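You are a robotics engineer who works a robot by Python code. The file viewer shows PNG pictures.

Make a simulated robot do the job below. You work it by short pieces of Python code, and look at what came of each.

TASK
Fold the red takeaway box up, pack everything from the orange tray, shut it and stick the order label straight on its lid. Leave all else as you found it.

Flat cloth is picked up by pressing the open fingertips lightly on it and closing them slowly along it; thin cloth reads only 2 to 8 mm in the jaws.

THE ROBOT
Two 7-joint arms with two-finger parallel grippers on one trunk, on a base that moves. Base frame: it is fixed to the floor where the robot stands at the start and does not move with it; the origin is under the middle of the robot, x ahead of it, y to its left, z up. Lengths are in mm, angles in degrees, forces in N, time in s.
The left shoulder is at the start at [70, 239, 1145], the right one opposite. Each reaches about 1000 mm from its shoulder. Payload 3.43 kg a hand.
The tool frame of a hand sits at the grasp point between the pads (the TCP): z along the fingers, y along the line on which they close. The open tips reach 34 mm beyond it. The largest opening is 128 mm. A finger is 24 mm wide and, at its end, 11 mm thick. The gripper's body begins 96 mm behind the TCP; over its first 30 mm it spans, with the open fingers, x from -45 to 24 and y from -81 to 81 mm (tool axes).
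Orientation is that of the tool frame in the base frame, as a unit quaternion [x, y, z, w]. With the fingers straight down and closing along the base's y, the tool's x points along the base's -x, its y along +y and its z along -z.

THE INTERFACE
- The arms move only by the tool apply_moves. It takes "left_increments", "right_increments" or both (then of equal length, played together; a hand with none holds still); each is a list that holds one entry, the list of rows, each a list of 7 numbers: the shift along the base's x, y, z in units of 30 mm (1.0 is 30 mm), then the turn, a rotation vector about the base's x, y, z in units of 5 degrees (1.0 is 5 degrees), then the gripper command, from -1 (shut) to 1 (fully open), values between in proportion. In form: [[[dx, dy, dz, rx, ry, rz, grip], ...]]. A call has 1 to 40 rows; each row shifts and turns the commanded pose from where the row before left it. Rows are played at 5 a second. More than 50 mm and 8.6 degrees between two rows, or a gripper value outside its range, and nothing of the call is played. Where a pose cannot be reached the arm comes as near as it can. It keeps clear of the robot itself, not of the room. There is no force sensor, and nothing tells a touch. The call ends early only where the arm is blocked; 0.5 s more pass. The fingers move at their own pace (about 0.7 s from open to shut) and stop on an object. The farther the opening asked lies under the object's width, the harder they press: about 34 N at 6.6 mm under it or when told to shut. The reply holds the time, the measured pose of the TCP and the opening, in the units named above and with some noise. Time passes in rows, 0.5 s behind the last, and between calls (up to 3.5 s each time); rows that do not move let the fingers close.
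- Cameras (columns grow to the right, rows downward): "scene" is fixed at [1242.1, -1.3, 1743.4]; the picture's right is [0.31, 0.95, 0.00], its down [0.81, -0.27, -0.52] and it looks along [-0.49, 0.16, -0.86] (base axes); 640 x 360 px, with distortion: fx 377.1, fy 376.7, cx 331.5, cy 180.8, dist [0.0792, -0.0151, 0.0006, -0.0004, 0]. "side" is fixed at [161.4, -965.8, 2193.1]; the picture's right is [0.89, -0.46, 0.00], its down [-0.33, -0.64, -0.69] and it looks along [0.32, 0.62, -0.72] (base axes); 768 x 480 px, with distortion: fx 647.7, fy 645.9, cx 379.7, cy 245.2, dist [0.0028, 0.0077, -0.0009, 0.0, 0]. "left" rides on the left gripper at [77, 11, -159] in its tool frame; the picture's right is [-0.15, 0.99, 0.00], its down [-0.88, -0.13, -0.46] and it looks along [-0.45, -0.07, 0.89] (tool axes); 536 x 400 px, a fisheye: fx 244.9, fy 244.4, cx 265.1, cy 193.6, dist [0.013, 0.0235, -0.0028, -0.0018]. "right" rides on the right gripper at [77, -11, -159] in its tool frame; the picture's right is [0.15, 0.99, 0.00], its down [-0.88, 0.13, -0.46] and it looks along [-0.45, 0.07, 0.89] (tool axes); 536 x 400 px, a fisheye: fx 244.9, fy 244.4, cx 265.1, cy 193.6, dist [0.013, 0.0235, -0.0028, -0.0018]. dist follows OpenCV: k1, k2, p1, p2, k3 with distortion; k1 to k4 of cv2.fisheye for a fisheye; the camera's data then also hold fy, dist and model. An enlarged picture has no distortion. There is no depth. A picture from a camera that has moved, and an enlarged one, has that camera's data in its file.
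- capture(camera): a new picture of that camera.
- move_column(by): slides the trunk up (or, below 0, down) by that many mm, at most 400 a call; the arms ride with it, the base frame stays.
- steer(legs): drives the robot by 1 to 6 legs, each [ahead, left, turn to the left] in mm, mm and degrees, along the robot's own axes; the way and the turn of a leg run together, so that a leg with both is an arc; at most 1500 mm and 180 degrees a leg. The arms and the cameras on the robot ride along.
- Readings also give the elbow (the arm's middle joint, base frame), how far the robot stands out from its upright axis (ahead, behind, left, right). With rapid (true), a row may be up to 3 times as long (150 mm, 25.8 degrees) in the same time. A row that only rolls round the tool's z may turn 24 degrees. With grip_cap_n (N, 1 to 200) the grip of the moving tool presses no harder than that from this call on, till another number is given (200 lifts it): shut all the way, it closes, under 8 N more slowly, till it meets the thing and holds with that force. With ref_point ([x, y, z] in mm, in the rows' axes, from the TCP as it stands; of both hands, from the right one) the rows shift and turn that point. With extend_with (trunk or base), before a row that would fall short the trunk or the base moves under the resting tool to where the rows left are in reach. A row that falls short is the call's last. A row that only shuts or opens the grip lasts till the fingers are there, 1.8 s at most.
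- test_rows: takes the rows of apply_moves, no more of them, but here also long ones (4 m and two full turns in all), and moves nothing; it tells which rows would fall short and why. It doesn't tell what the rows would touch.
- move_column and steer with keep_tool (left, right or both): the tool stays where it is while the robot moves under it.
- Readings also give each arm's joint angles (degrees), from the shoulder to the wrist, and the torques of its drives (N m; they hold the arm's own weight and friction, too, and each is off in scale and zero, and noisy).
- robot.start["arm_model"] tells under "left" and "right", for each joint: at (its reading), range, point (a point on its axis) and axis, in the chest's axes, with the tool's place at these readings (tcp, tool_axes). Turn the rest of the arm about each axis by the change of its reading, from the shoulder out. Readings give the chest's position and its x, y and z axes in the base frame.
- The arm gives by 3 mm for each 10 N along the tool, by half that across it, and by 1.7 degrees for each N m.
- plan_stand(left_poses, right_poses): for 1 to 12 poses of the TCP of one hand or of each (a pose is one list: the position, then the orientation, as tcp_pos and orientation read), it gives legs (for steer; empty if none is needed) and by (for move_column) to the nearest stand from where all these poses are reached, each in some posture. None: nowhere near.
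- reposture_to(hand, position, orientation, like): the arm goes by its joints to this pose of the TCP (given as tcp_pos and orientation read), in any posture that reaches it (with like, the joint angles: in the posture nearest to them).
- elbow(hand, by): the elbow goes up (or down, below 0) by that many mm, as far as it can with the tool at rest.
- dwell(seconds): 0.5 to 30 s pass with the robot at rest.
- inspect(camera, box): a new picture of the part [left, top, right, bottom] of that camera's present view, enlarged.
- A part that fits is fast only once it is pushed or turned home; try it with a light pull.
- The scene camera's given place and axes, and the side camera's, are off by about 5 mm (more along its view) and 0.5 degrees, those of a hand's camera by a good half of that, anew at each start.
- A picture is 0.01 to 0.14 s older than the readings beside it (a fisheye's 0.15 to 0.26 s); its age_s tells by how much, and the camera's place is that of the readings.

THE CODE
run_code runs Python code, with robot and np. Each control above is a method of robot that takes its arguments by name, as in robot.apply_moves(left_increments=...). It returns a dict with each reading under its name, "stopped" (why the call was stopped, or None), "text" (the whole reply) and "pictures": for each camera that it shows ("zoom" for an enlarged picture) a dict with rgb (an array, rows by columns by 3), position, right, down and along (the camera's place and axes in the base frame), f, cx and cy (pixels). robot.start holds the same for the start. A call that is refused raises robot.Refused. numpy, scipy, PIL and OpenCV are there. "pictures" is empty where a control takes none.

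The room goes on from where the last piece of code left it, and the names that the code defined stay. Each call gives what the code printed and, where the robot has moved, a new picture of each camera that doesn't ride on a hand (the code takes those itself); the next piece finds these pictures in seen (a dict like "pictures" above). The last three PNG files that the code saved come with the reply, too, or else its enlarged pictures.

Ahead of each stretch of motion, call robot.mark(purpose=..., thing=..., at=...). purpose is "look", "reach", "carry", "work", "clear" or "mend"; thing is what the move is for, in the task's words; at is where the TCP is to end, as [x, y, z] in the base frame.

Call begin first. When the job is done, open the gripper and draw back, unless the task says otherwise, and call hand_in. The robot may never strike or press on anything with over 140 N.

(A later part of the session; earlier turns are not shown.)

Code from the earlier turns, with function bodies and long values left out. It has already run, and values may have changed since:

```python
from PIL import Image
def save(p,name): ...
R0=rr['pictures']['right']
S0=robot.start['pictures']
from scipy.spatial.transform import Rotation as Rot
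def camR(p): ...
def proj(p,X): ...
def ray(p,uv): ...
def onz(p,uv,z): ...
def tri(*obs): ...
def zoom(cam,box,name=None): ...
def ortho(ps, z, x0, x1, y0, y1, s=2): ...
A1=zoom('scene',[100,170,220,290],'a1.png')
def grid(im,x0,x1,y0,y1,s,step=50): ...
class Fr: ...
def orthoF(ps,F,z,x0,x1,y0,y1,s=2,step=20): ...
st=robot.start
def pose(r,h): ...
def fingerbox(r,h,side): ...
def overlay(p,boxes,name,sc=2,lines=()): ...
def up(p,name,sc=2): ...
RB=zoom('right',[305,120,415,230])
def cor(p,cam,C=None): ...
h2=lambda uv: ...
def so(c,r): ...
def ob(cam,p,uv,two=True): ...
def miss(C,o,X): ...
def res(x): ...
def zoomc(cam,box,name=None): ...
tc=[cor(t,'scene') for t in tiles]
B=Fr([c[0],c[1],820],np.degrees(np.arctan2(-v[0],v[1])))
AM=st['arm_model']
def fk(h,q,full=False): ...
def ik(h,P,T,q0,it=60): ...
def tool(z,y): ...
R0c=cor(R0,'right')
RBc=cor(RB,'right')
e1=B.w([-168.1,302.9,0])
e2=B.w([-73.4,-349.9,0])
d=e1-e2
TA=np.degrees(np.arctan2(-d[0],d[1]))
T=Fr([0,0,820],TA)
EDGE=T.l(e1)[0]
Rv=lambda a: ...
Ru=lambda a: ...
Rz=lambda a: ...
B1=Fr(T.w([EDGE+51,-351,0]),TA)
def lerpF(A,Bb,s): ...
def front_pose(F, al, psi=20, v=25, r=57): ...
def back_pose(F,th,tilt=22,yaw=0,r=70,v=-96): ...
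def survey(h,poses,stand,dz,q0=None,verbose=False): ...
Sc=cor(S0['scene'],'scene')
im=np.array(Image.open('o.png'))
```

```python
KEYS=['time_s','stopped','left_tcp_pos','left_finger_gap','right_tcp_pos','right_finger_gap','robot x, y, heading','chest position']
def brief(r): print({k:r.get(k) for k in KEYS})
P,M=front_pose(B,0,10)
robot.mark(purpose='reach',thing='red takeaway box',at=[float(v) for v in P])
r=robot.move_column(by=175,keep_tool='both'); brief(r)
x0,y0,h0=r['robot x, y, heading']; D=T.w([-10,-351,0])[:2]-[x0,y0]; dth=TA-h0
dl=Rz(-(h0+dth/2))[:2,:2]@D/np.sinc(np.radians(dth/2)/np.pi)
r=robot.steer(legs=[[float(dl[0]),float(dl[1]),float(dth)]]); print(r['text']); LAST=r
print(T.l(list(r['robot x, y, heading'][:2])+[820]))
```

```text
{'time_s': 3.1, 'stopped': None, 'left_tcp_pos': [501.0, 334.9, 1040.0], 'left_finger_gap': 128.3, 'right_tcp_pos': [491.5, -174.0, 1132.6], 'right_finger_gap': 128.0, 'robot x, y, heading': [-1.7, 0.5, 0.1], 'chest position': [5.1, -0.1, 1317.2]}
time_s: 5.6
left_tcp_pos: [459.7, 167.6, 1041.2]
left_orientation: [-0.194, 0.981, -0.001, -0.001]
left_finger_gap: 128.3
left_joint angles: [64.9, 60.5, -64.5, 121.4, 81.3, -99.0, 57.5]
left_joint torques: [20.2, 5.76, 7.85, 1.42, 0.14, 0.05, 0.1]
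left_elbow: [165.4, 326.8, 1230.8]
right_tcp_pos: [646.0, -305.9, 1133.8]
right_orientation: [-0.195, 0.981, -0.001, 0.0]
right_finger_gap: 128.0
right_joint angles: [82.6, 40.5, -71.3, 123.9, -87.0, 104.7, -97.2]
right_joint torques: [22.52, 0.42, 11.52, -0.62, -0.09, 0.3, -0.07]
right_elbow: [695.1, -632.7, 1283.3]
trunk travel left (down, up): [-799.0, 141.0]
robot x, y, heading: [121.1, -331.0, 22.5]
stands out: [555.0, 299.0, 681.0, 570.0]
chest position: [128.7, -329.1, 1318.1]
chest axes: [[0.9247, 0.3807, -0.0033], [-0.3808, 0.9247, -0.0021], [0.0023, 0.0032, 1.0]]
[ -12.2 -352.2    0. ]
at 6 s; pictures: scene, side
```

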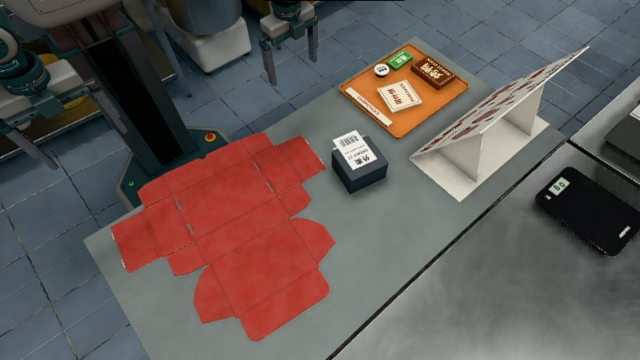

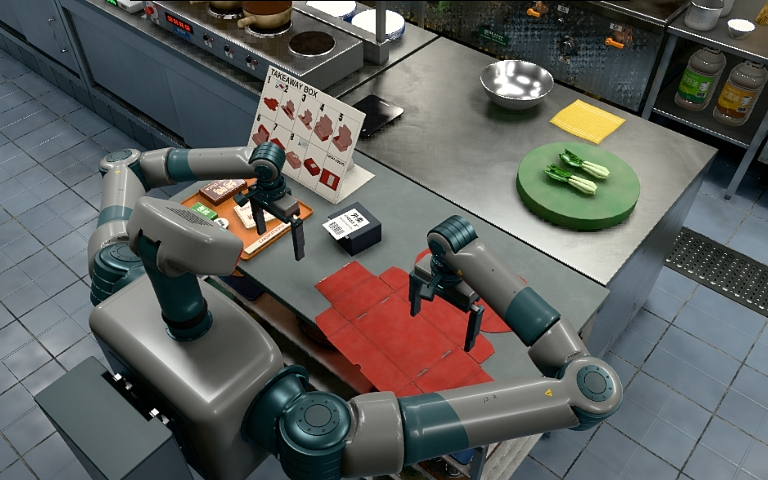

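```python
from scipy.interpolate import PchipInterpolator, CubicSpline
from scipy.spatial.transform import Slerp, RotationSpline
def boxpts(x,y,z): return np.array([[a,b,c] for c in z for b in y for a in x],float)
def handboxes(h,g):
    s=11 if h=='left' else -11; g=g/2
    return [((-12,12),(g,g+11),(0,34)),((-12,12),(-g-11,-g),(0,34)),((-14,14),(g,g+18),(-96,0)),((-14,14),(-g-18,-g),(-96,0)),
      ((-24,24),(-66,66),(-150,-96)),((-45,-24),(-17,17),(-140,-96)),((-38,38),(-38,38),(-275,-150)),((60,100),(s-18,s+18),(-190,-150))]
def handworld(h,P,M,g): return [P+boxpts(*b)@M.T for b in handboxes(h,g)]
def meas(h,r=None):
    r=r or LAST; return np.array(r[h+'_tcp_pos'],float),Rot.from_quat(r[h+'_orientation']).as_matrix(),r[h+'_finger_gap']
CMD={}
def sync(h): P,M,g=meas(h); CMD[h]=(P,M,CMD[h][2] if h in CMD else 128.)
sync('left');sync('right')
def path(h,wps,v=130,w=35,start=None,n=None,ease=True):
    # smooth path through waypoints (P,M,gap); v mm/s, w deg/s
    W=[start or CMD[h]]+list(wps); t=[0]
    for a,b in zip(W,W[1:]):
        t.append(t[-1]+max(np.linalg.norm(b[0]-a[0])/(b[3] if len(b)>3 else v),np.degrees(Rot.from_matrix(b[1]@a[1].T).magnitude())/w,abs(b[2]-a[2])/250,0.02))
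    t=np.array(t); n=n or max(1,int(np.ceil(t[-1]*5))+(1 if ease else 0)); s=np.arange(1,n+1)/n
    if ease and n>3:
        wt=np.ones(n); wt[0]=wt[-1]=0.5; s=np.cumsum(wt)/wt.sum()
    ts=np.clip(s*t[-1],0,t[-1]); Pp=PchipInterpolator(t,[x[0] for x in W])(ts); G=np.interp(ts,t,[x[2] for x in W])
    Ms=Slerp(t,Rot.from_matrix([x[1] for x in W]))(ts).as_matrix()
    return [(Pp[i],Ms[i],G[i]) for i in range(n)]
def hold(p,n): return [p]*n
def rows(h,ps,start=None):
    a=start or CMD[h]; out=[]
    for b in ps:
        out.append([*((b[0]-a[0])/30).tolist(),*(np.degrees(Rot.from_matrix(b[1]@a[1].T).as_rotvec())/5).tolist(),float(np.clip(b[2]/64-1,-1,1))]); a=b
    return out
def pad(L,R):
    n=max(len(L or []),len(R or []))
    return (list(L)+[L[-1]]*(n-len(L)) if L else None),(list(R)+[R[-1]]*(n-len(R)) if R else None),n
def test(L=None,R=None):
    L,R,n=pad(L,R); k=int(np.ceil(n/40)); kw={}
    for h,ps in(('left',L),('right',R)):
        if ps: kw[h+'_increments']=[rows(h,ps[::-1][::k][::-1])]
    t=robot.test_rows(**kw)['text']; print(n,'rows:',t[:700])
def report():
    for h in('left','right'):
        P,M,g=meas(h); c=CMD[h]
        print(h,'box',BX.l(P),'err',BX.d(P-c[0])*0+(P-c[0])@BX.R,'rot',np.degrees(Rot.from_matrix(M@c[1].T).as_rotvec())@BX.R,'gap',g,'q',np.round(LAST[h+'_joint angles']))
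def run(L=None,R=None,quiet=False,**kw):
    global LAST
    L,R,n=pad(L,R); k=int(np.ceil(n/40)); m=int(np.ceil(n/k))
    for i in range(0,n,m):
        a=dict(kw)
        for h,ps in(('left',L),('right',R)):
            if ps: a[h+'_increments']=[rows(h,ps[i:i+m])]
        LAST=robot.apply_moves(**a)
        for h,ps in(('left',L),('right',R)):
            if ps: CMD[h]=tuple(ps[i:i+m][-1][:3])
        if LAST['stopped'] or 'short' in LAST['text']:
            print('STOP',LAST['stopped'],LAST['text']); report(); raise RuntimeError('stopped')
    if not quiet: print('t',LAST['time_s']); report()
def mark(p,t,P): robot.mark(purpose=p,thing=t,at=[round(float(v),1) for v in P])
BX=B
# ---- box model
def panels(F,a,tilt=None):
    g=lambda k:a.get(k,0.); out={}
    def H(R,t,R2,t2): return R@R2,R@np.array(t2,float)+t
    I=(np.eye(3) if tilt is None else tilt[0]); t0=(np.zeros(3) if tilt is None else np.array(tilt[1],float))
    def add(n,fr,pts): out[n]=F.w(np.array([[x,y,0] for x,y in pts],float)@fr[0].T+fr[1])
    add('bot',(I,t0),[(-79,-123.7),(79,-123.7),(79,123.7),(-79,123.7)])
    for n,su in(('F',-1),('B',1)):
        fr=H(I,t0,Rv(-su*g(n)),[79*su,0,0]); add(n,fr,[(0,-120.7),(78.3*su,-120.7),(78.3*su,120.7),(0,120.7)])
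        for m,sv in(('L',1),('R',-1)):
            add(n+m,H(*fr,Ru(sv*g(n+m)),[0,120.7*sv,0]),[(x*su,y*sv) for x,y in[(3.5,0),(76,0),(73,49),(60,75),(7,75),(3.5,71)]])
        if n=='B':
            lid=H(*fr,Rv(-g('lid')),[78.5,0,0]); add('lid',lid,[(0,-111.7),(155.5,-111.7),(155.5,111.7),(0,111.7)])
            for m,sv in(('L',1),('R',-1)):
                add('lid'+m,H(*lid,Ru(sv*g('lid'+m)),[0,111.7*sv,0]),[(x,y*sv) for x,y in[(3,0),(149,0),(125,69.3),(69,69.3),(44,56),(23,38),(9,20)]])
            add('tuck',H(*lid,Rv(-g('tuck')),[155.5,0,0]),[(0,-106.7),(52,-106.7),(66,-100),(72,-86),(72,86),(66,100),(52,106.7),(0,106.7)])
    for m,sv in(('L',1),('R',-1)):
        o=H(I,t0,Ru(sv*g('o'+m)),[0,123.7*sv,0]); add('o'+m,o,[(-80.5,0),(80.5,0),(80.5,78.5*sv),(-80.5,78.5*sv)])
        s_=H(*o,Ru(sv*g('s'+m)),[0,78.5*sv,0]); add('s'+m,s_,[(-76.5,0),(76.5,0),(76.5,6.6*sv),(-76.5,6.6*sv)])
        i_=H(*s_,Ru(sv*g('i'+m)),[0,6.6*sv,0]); add('i'+m,i_,[(-76.5,0),(76.5,0),(73.2,76.2*sv),(-73.2,76.2*sv)])
    return out
def loops(pn): return [np.r_[p,p[:1]] for p in pn.values()]
def hw(h): return handworld(h,*meas(h))
Z1=zoomc('side',[300,190,560,400]); overlay(Z1,hw('right'),'g1.png',lines=loops(panels(B,{})))
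Z2=zoomc('side',[215,135,345,265]); overlay(Z2,hw('left'),'g2.png')
Z3=zoomc('right',[130,60,420,260]); overlay(Z3,hw('right')[:2],'g3.png',lines=loops(panels(B,{})))
```

```text
at 6 s; pictures: g1.png, g2.png, g3.png
```

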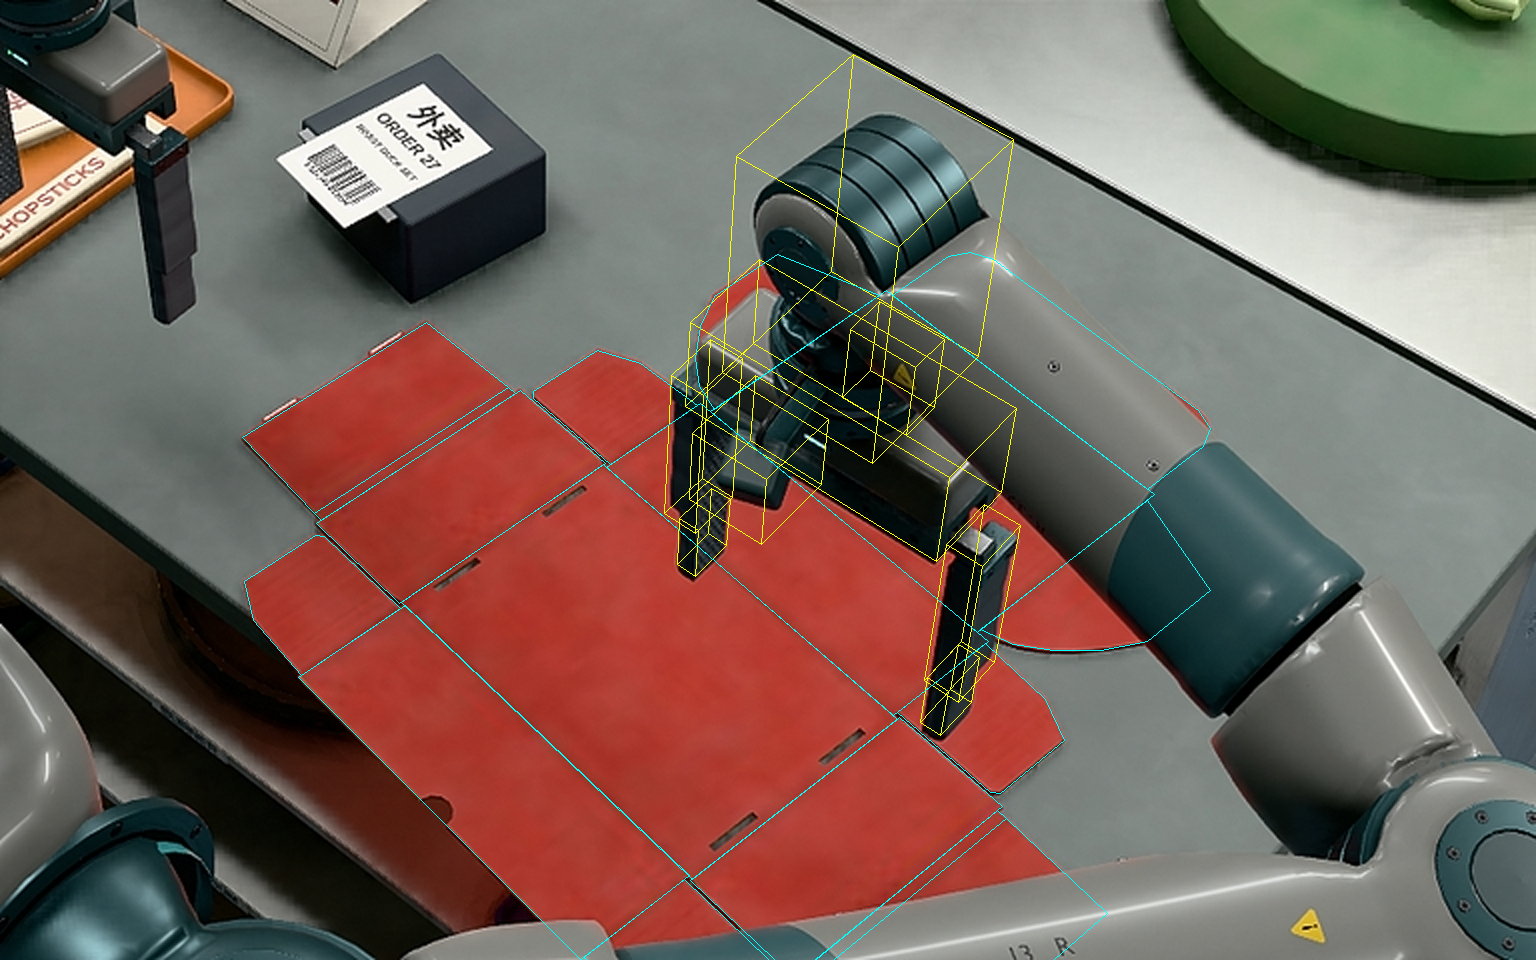

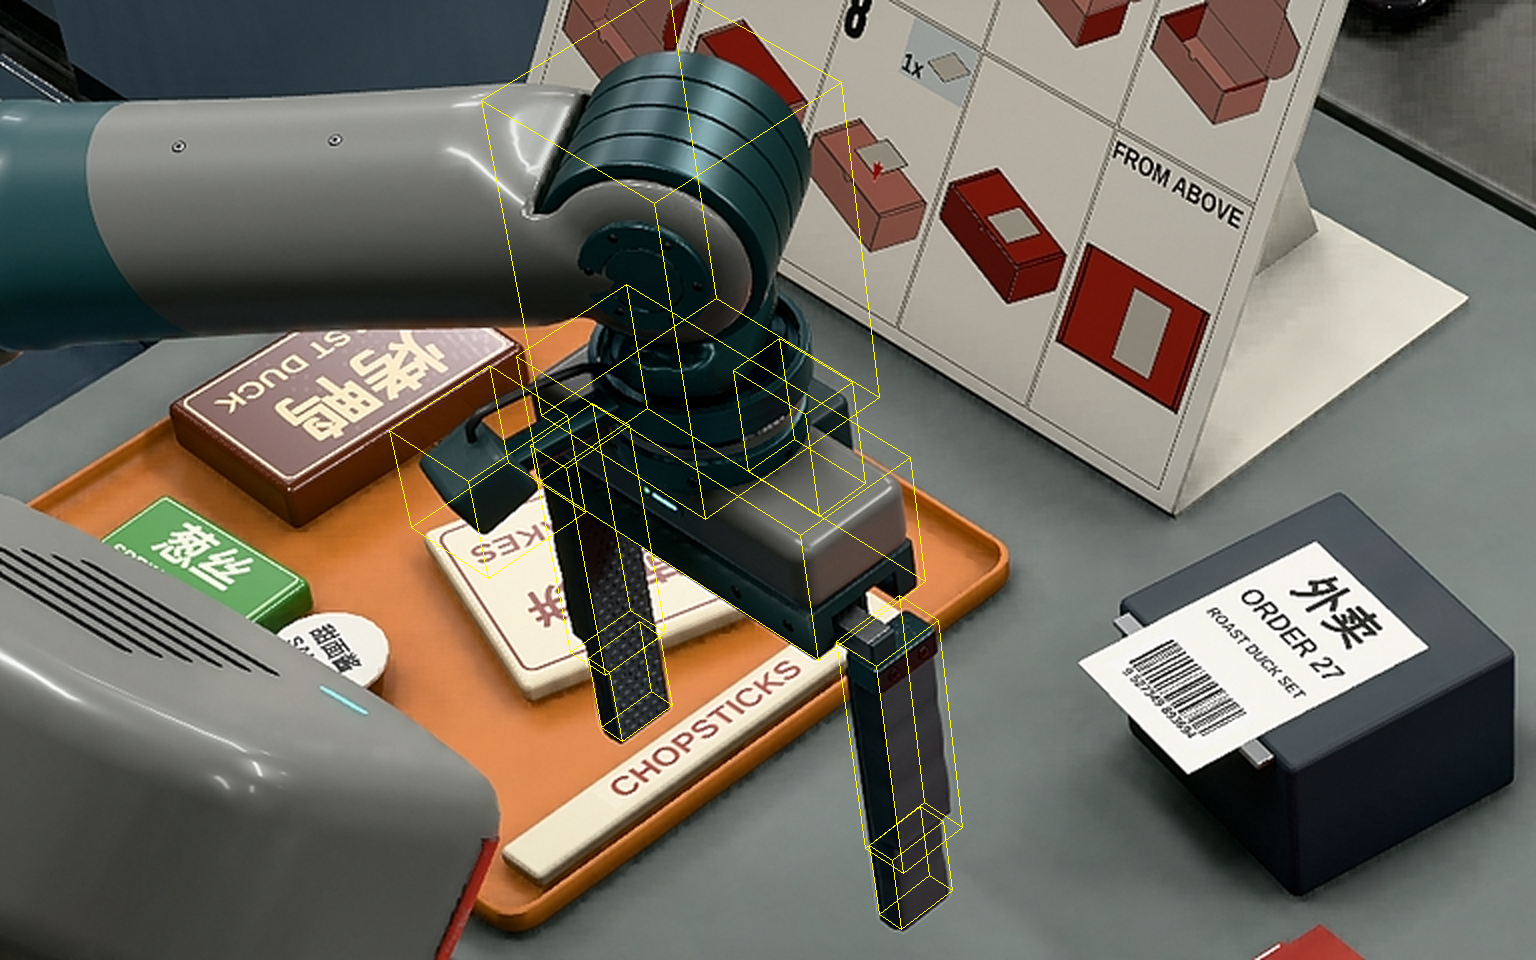

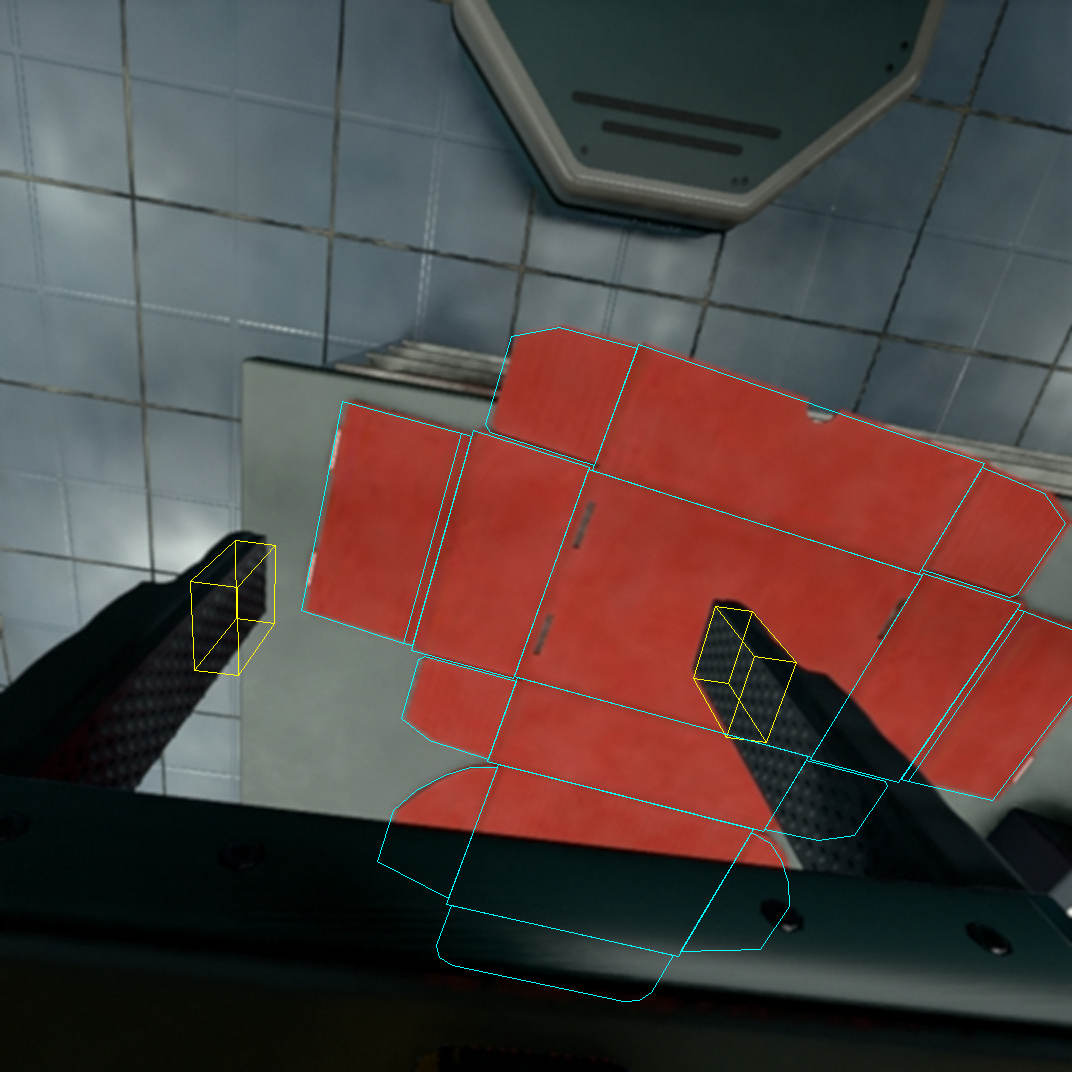

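```python
def slerpM(A,Bm,s): return Slerp([0,1],Rot.from_matrix([A,Bm]))([s]).as_matrix()[0]
PSI=12; VP=26; RP=55
Pp,Mp=front_pose(B,0,PSI,VP,RP); print(T.l(Pp), 'tip corners',B.l(Pp+np.array([[12,0,34],[-12,0,34]])@Mp.T))
pre=Pp-Mp[:,2]*45
M0=CMD['left'][1]
Lw=[(T.w([450,-130,170]),slerpM(M0,Mp,.35),100),(T.w([395,-260,75]),slerpM(M0,Mp,.75),60),(pre,Mp,44)]
Lp=path('left',Lw,v=170,w=38)
Pr,Mr=back_pose(B1,0,22,0,79,-235); Pr=Pr+[0,0,50]
M0=CMD['right'][1]; print(np.degrees(Rot.from_matrix(Mr@M0.T).magnitude()))
Rp=path('right',[((CMD['right'][0]+Pr)/2+[0,0,30],slerpM(M0,Mr,.55),50),(Pr,Mr,0)],v=170,w=38,n=len(Lp))
test(Lp,Rp)
arc=[front_pose(lerpF(B,B1,min(1,a/90)),a,PSI,VP,RP)+(0,) for a in range(0,121,8)]
test(Lp+[(Pp,Mp,44)]+arc)
```

```text
[ 421.3 -294.5   -0.8] tip corners [[-131.5   37.7   -0.8]
 [-136.5   14.3   -0.8]]
108.5551375923677
19 rows: left hand would fall short: row 7, 8, 9, 10, 11, 12, 13 (row 7: joint 4 at its end (1 is at the shoulder); short by 22.0 mm and 7.0 degrees; another posture of the arm reaches the last pose; with extend_with the robot looks for a place from which the rows are in reach)
36 rows: left hand would fall short: row 7, 8, 9, 10, 11, 12, 13 (row 7: joint 4 at its end (1 is at the shoulder); short by 22.0 mm and 7.0 degrees; another posture of the arm reaches the last pose; with extend_with the robot looks for a place from which the rows are in reach)
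at 6 s; pictures: scene, side
```

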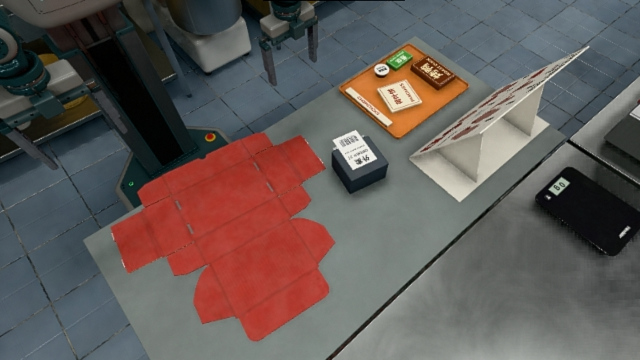

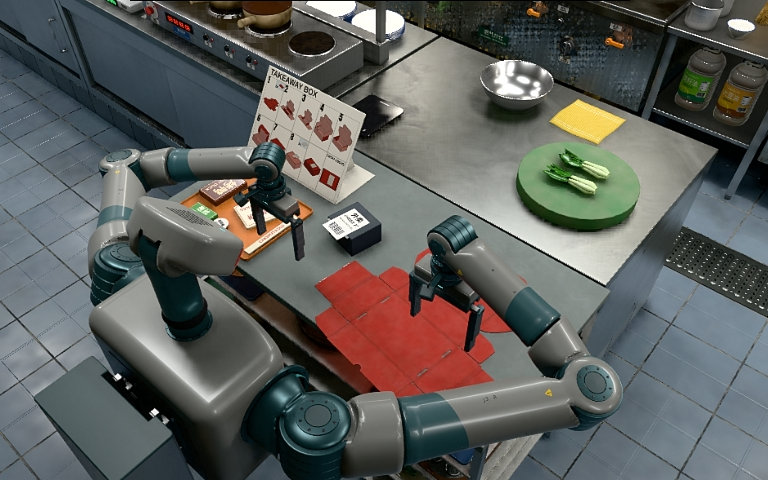

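```python
PSI=10; VP=-32; RP=52
Pp,Mp=front_pose(B,0,PSI,VP,RP); print(T.l(Pp), 'tip corners',T.l(Pp+np.array([[12,0,34],[-12,0,34]])@Mp.T))
pre=Pp-Mp[:,2]*42
M0=CMD['left'][1]
Lw=[(T.w([470,-170,130]),slerpM(M0,Mp,.25),100),(T.w([405,-290,50]),slerpM(M0,Mp,.65),60),(pre,Mp,44)]
Lp=path('left',Lw,v=170,w=38)
M0=CMD['right'][1]
Rp=path('right',[((CMD['right'][0]+Pr)/2+[0,0,30],slerpM(M0,Mr,.55),50),(Pr,Mr,0)],v=170,w=38,n=len(Lp))
def lowest(h,ps):
    # lowest point of the hand over the table top, per row
    out=[]
    for p in ps:
        X=T.l(np.concatenate(handworld(h,*p[:3]))); X=X[(X[:,0]>EDGE-8)&(X[:,1]>-695)]; out.append(round(X[:,2].min()) if len(X) else None)
    return out
print(lowest('left',Lp)); print(lowest('right',Rp))
test(Lp,Rp)
arc=[front_pose(lerpF(B,B1,min(1,a/90)),a,PSI,VP,RP)+(0,) for a in range(0,121,8)]
test(Lp+[(Pp,Mp,44)]+arc)
```

```text
[ 415.6 -353.5   -0.8] tip corners [[ 451.6 -352.7   -0.8]
 [ 444.1 -375.5   -0.8]]
[176, 153, 132, 112, 93, 77, 65, 56, 50, 78, 70, 71, 74, None, None, None, None, None, None, None]
[276, 268, 259, 250, 240, 231, 221, 212, 202, 192, 182, 171, 159, 146, 131, 115, 98, 80, 62, 52]
20 rows: left hand would fall short: row 12, 13, 14, 15, 16, 17, 18, 19, 20 (row 12: joint 3, 6 at its end (1 is at the shoulder); short by 5.0 mm and 2.0 degrees; another posture of the arm reaches the last pose; with extend_with the robot looks for a place from which the rows are in reach)
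37 rows: left hand would fall short: row 12, 13, 14, 15, 16, 17, 18, 19, 20, 37 (row 12: joint 3, 6 at its end (1 is at the shoulder); short by 5.0 mm and 2.0 degrees; another posture of the arm reaches the last pose; with extend_with the robot looks for a place from which the rows are in reach)
at 6 s; pictures: scene, side
```

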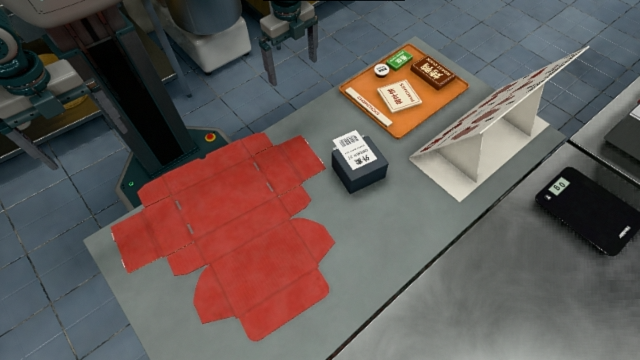

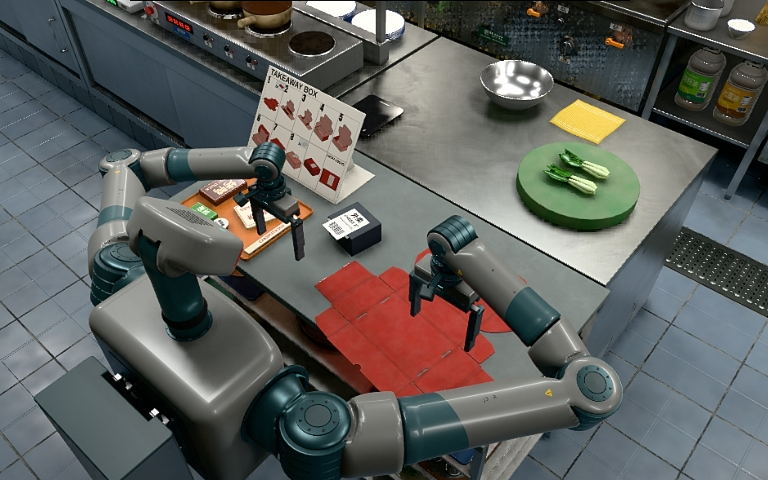

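```python
def chestF(r=None):
    r=r or LAST; return np.array(r['chest position'],float),np.array(r['chest axes'],float).T
def track(h,ps,verbose=True,every=2):
    c,A=chestF(); q=np.array(LAST[h+'_joint angles'])
    for i,p in enumerate(ps):
        q,err,mg,pts=ik(h,A.T@(p[0]-c),A.T@p[1],q,14)
        if verbose and i%every==0: print(i,np.round(q),'elbow',pts[3],'wrist',pts[5],round(err),round(mg))
def tst(L=None,R=None):
    L,R,n=pad(L,R); k=int(np.ceil(n/40)); kw={}
    for h,ps in(('left',L),('right',R)):
        if ps: kw[h+'_increments']=[rows(h,ps[::-1][::k][::-1])]
    return robot.test_rows(**kw)['text'][:170]
track('left',Lp+[(Pp,Mp,44)]+arc)
M0=CMD['left'][1]
for psi in(10,20,30,40):
    Pp,Mp=front_pose(B,0,psi,VP,RP); pre=Pp-B.d([30,0,0])
    arc=[front_pose(lerpF(B,B1,min(1,a/90)),a,psi,VP,RP)+(0,) for a in range(0,121,8)]
    for s1,s2 in((.25,.65),(.35,.75),(.15,.5)):
        Lp=path('left',[(T.w([470,-170,130]),slerpM(M0,Mp,s1),100),(T.w([410,-290,50]),slerpM(M0,Mp,s2),60),(pre,Mp,44)],v=170,w=38)
        print(psi,s1,len(Lp),tst(Lp+[(Pp,Mp,44)]+arc))
```

```text
0 [ 67.  59. -70. 123.  79. -97.  59.] elbow [298.2 590.2 -82.7] wrist [487.4 312.  -48.2] 0 18
2 [ 70.  51. -82. 129.  65. -96.  67.] elbow [343.9 552.5 -92.7] wrist [451.  231.8 -89. ] 0 15
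4 [ 72.  42. -94. 133.  51. -98.  74.] elbow [ 388.4  501.5 -105.9] wrist [ 408.7  165.  -131.8] 0 11
6 [  72.   32. -106.  135.   37. -103.   79.] elbow [ 423.7  440.6 -124.2] wrist [ 355.1  113.8 -177.4] 0 9
8 [  70.   22. -117.  135.   23. -112.   81.] elbow [ 444.6  370.1 -153.2] wrist [ 297.3   75.1 -228.1] 0 3
10 [  69.   10. -130.  131.   14. -115.   84.] elbow [ 455.6  291.  -171.7] wrist [ 244.6   50.6 -281.2] 31 0
12 [  66.    1. -142.  126.    8. -115.   83.] elbow [ 448.4  223.6 -193.8] wrist [ 200.4   41.4 -334. ] 79 0
14 [  49.   12. -131.  119.  -30. -115.   45.] elbow [ 370.9  303.6 -294.6] wrist [ 174.    45.7 -389.9] 53 0
16 [  31.   21. -115.  112.  -58. -102.   22.] elbow [ 268.6  366.9 -355.6] wrist [ 160.    58.5 -442. ] 0 13
18 [  23.   25. -107.  105.  -74.  -85.   17.] elbow [ 213.   393.1 -372.1] wrist [ 156.8   80.4 -487.9] 0 30
20 [ 20.  25. -98. 101. -77. -75.  16.] elbow [ 201.6  389.8 -377.8] wrist [ 198.    73.8 -498.1] 0 40
22 [ 16.  26. -90. 109. -68. -70.   6.] elbow [ 174.6  398.4 -383. ] wrist [ 193.6   68.3 -453.9] 0 35
24 [ 13.  25. -82. 122. -45. -74. -13.] elbow [ 164.6  390.9 -388.7] wrist [ 203.1   55.6 -368.8] 0 22
26 [ 14.  20. -73. 130. -23. -86. -26.] elbow [ 177.2  359.  -396.3] wrist [ 235.5   42.1 -293.7] 0 14
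28 [  17.   14.  -63.  131.   -3. -101.  -31.] elbow [ 207.5  315.2 -397.5] wrist [ 287.2   30.  -234.3] 0 13
30 [  24.   10.  -56.  127.   18. -112.  -27.] elbow [ 260.1  289.  -379.1] wrist [ 353.1   20.8 -195.3] 0 3
32 [  36.   12.  -58.  117.   44. -111.  -15.] elbow [ 330.2  301.7 -331.9] wrist [ 426.9   15.6 -179.7] 0 4
34 [  48.   15.  -65.  102.   68. -101.  -13.] elbow [ 390.3  319.5 -268.8] wrist [ 513.3   14.9 -188.7] 0 14
36 [ 56.  13. -73.  84.  88. -97. -20.] elbow [ 424.1  306.  -226.2] wrist [ 595.5   14.6 -221.6] 0 18
10 0.25 20 left hand would fall short: row 12, 13, 14, 15, 16, 17, 18, 19, 20 (row 12: joint 3, 6 at its end (1 is at the shoulder); short by 4.0 mm and 2.0 degrees; another posture
10 0.35 19 left hand would fall short: row 12, 13, 14, 15, 16, 17, 18, 19 (row 12: joint 3, 6 at its end (1 is at the shoulder); short by 21.0 mm and 8.0 degrees; another posture of
10 0.15 21 left hand would fall short: row 14, 15, 16, 17, 18, 19, 20, 21 (row 14: joint 3, 6 at its end (1 is at the shoulder); short by 11.0 mm and 6.0 degrees; another posture of
20 0.25 20 every row is in reach
20 0.35 20 every row is in reach
20 0.15 22 left hand would fall short: row 14, 15, 16, 17, 18, 19, 20, 21, 22 (row 14: joint 3, 6 at its end (1 is at the shoulder); short by 6.0 mm and 4.0 degrees; another posture
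30 0.25 21 every row is in reach
30 0.35 20 every row is in reach
30 0.15 23 every row is in reach
40 0.25 22 every row is in reach
40 0.35 21 every row is in reach
40 0.15 24 every row is in reach
at 6 s; pictures: scene, side
```

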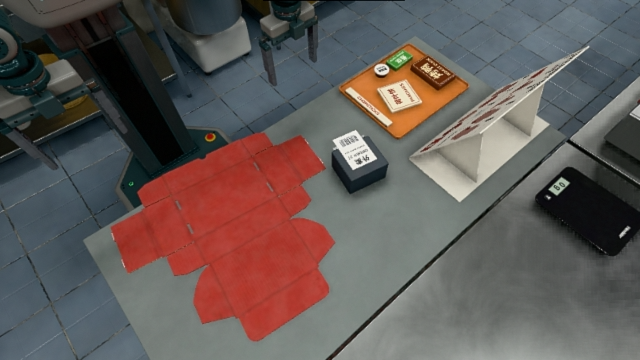

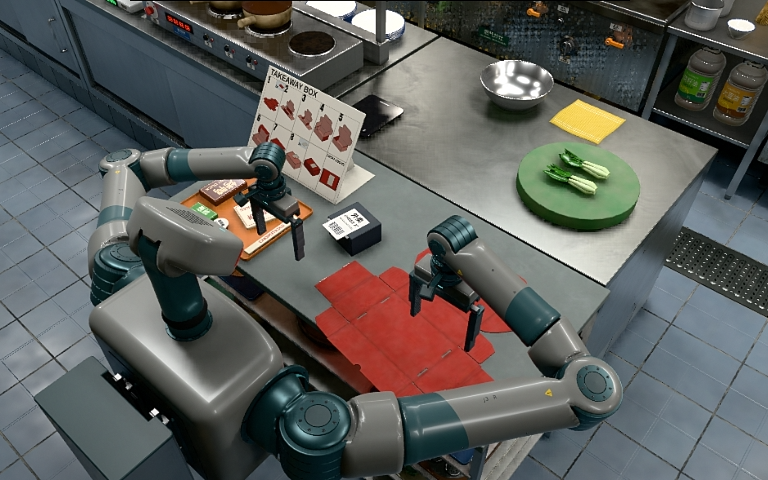

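```python
PSI=28; VP=-40; RP=53.5
Pp,Mp=front_pose(B,0,PSI,VP,RP); pre=Pp-B.d([32,0,0]); M0=CMD['left'][1]
Lp=path('left',[(T.w([470,-170,130]),slerpM(M0,Mp,.3),100),(T.w([405,-290,50]),slerpM(M0,Mp,.7),60),(pre,Mp,40)],v=170,w=38)
M0=CMD['right'][1]
Rp=path('right',[((CMD['right'][0]+Pr)/2+[0,0,30],slerpM(M0,Mr,.55),50),(Pr,Mr,0)],v=170,w=38,n=len(Lp))
print(lowest('left',Lp)); t=tst(Lp,Rp); print(t)
assert 'every row' in t
mark('reach','front wall of the red takeaway box',Pp)
run(Lp,Rp)
Z3=zoomc('left',[150,80,380,280]); overlay(Z3,hw('left')[:2],'g3.png',lines=loops(panels(B,{})))
Z2=zoomc('right',[100,20,440,280]); overlay(Z2,hw('right')[:2]+hw('left')[:2],'g2.png',lines=loops(panels(B,{})))
```

```text
[176, 154, 133, 113, 95, 78, 68, 61, 56, 85, 78, 72, 65, 67, None, None, None, None, None, None]
every row is in reach
t 11.1
left box [-193.8  -25.1    0.3] err [ 0.7 -1.   1.1] rot [ 0.   0.3 -0.4] gap 40.0 q [  40.   28. -126.  105.  -76.  -78.   28.]
right box [ 121.1 -256.6   75.1] err [-2.4 -5.4 -0.6] rot [0.1 0.1 0.3] gap 0.3 q [  50.   38.  -58.   46.  -46.   80. -105.]
at 11 s; pictures: scene, side, g3.png, g2.png
```

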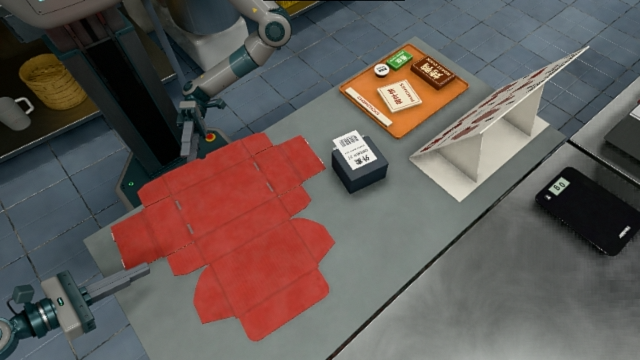

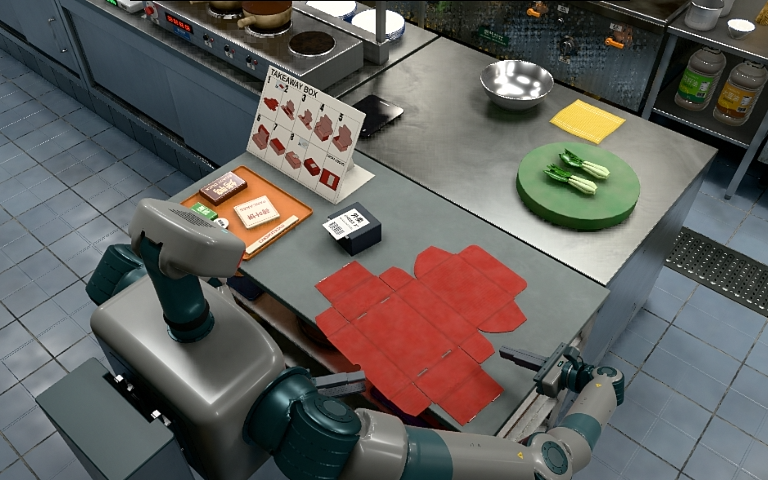

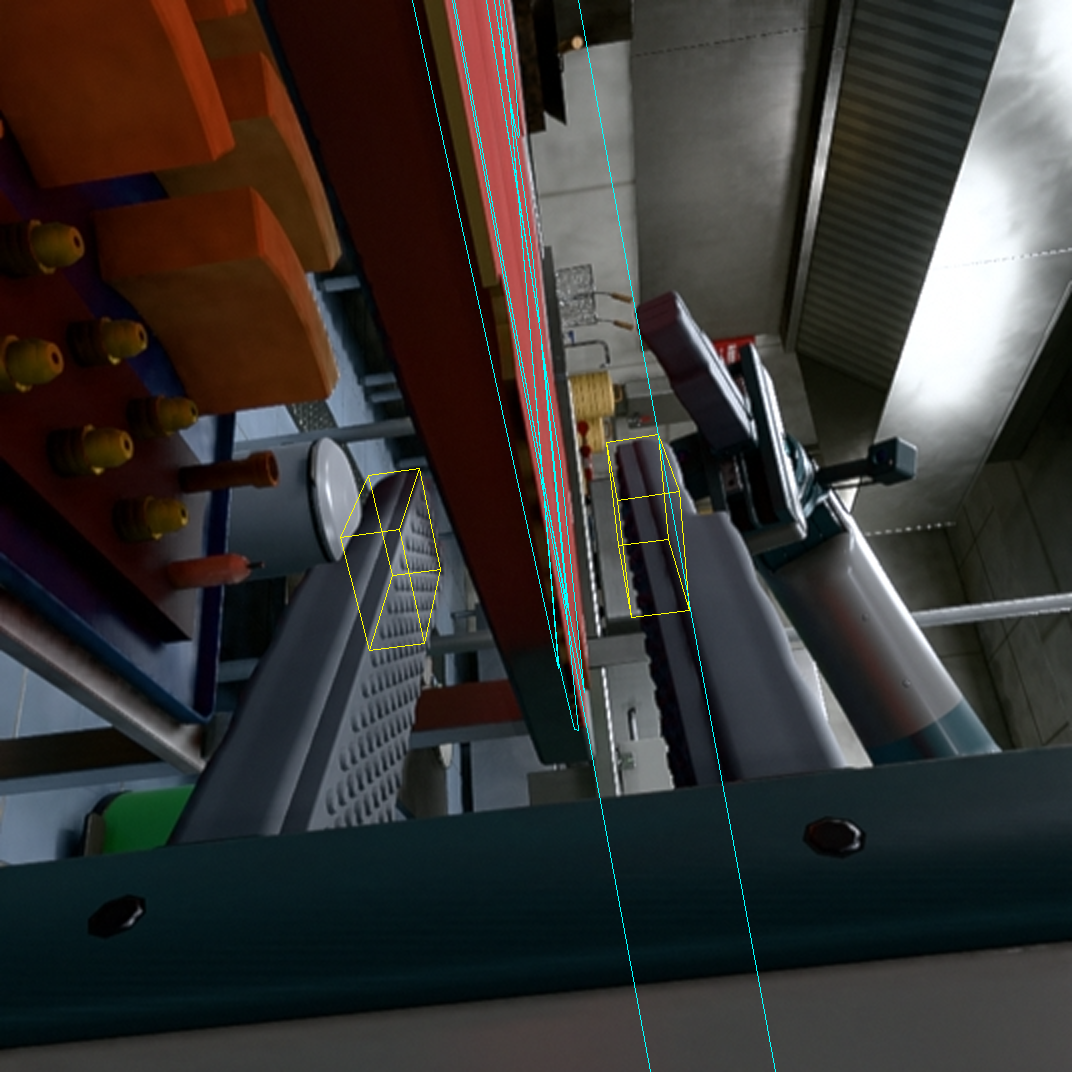

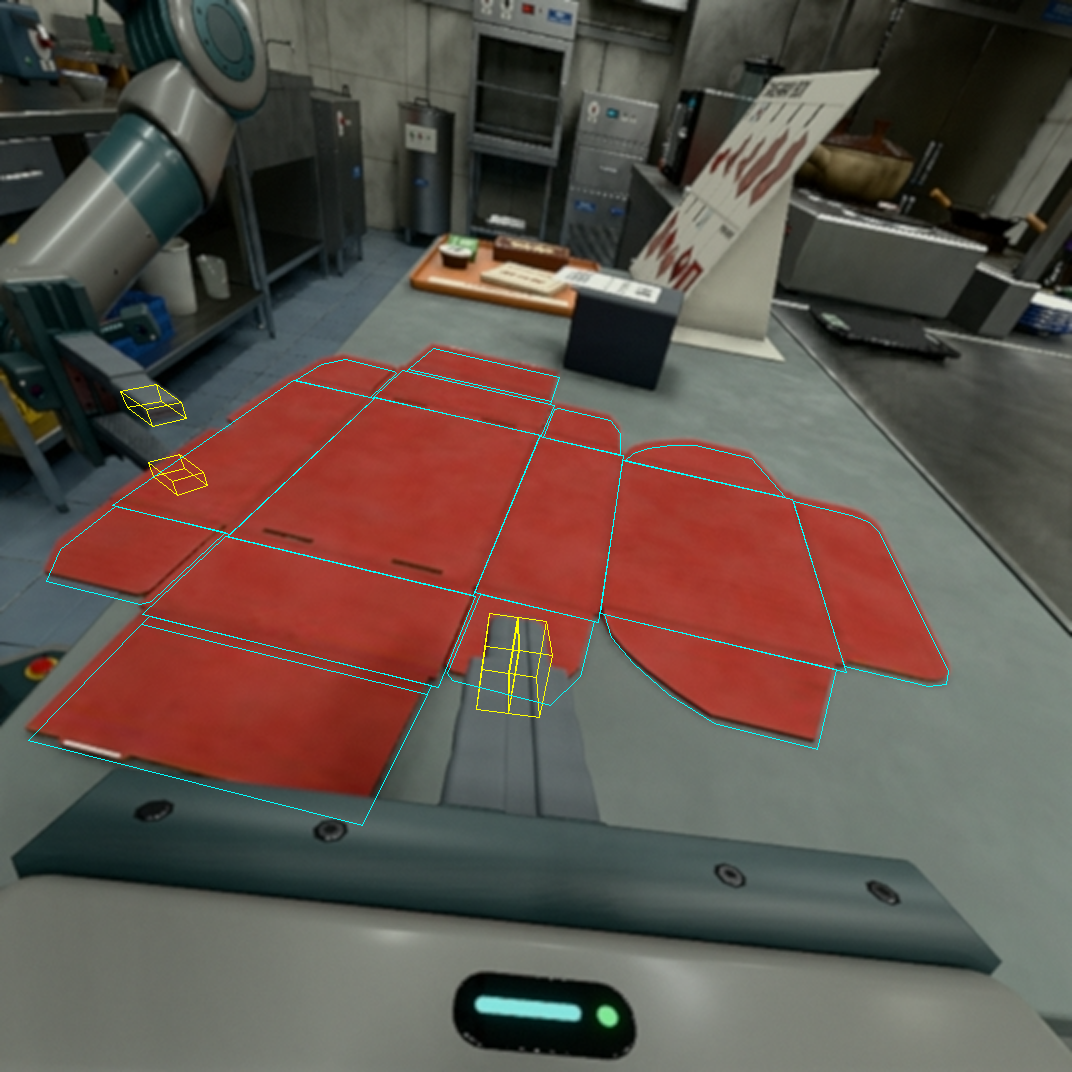

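```python
def fresh(n=4):
    global LAST
    rs=[robot.capture(camera='scene') for i in range(n)]; r=dict(rs[-1])
    print(rs[0].keys() if 'left_tcp_pos' not in r else '',end='')
    if 'left_tcp_pos' in r:
        for h in('left','right'):
            print(h,np.array([x[h+'_tcp_pos'] for x in rs]).std(0))
        LAST=r; report()
fresh()
C1=zoom('left',[235,95,295,155]); C2=zoom('right',[110,150,270,270]); C3=zoom('right',[270,130,430,250])
up(C1,'g1.png'); up(C2,'g2.png'); up(C3,'g3.png')
for p in(C1,C2,C3,Z2,Z3): print(p['position'],np.round(p['along'],4).tolist())
```

```text
dict_keys(['stopped', 'text', 'taken', 'pictures'])[353.8 -62.4 832.7] [0.749, -0.659, -0.0691]
[ 886.6 -440.1 1024.9] [-0.1875, 0.6334, -0.7508]
[ 886.6 -440.1 1024.9] [-0.1875, 0.6334, -0.7508]
[ 886.4 -444.1 1027.2] [-0.1873, 0.6349, -0.7496]
[348.4 -61.6 836.2] [0.7484, -0.6594, -0.0714]
at 11 s; pictures: g1.png, g2.png, g3.png
```

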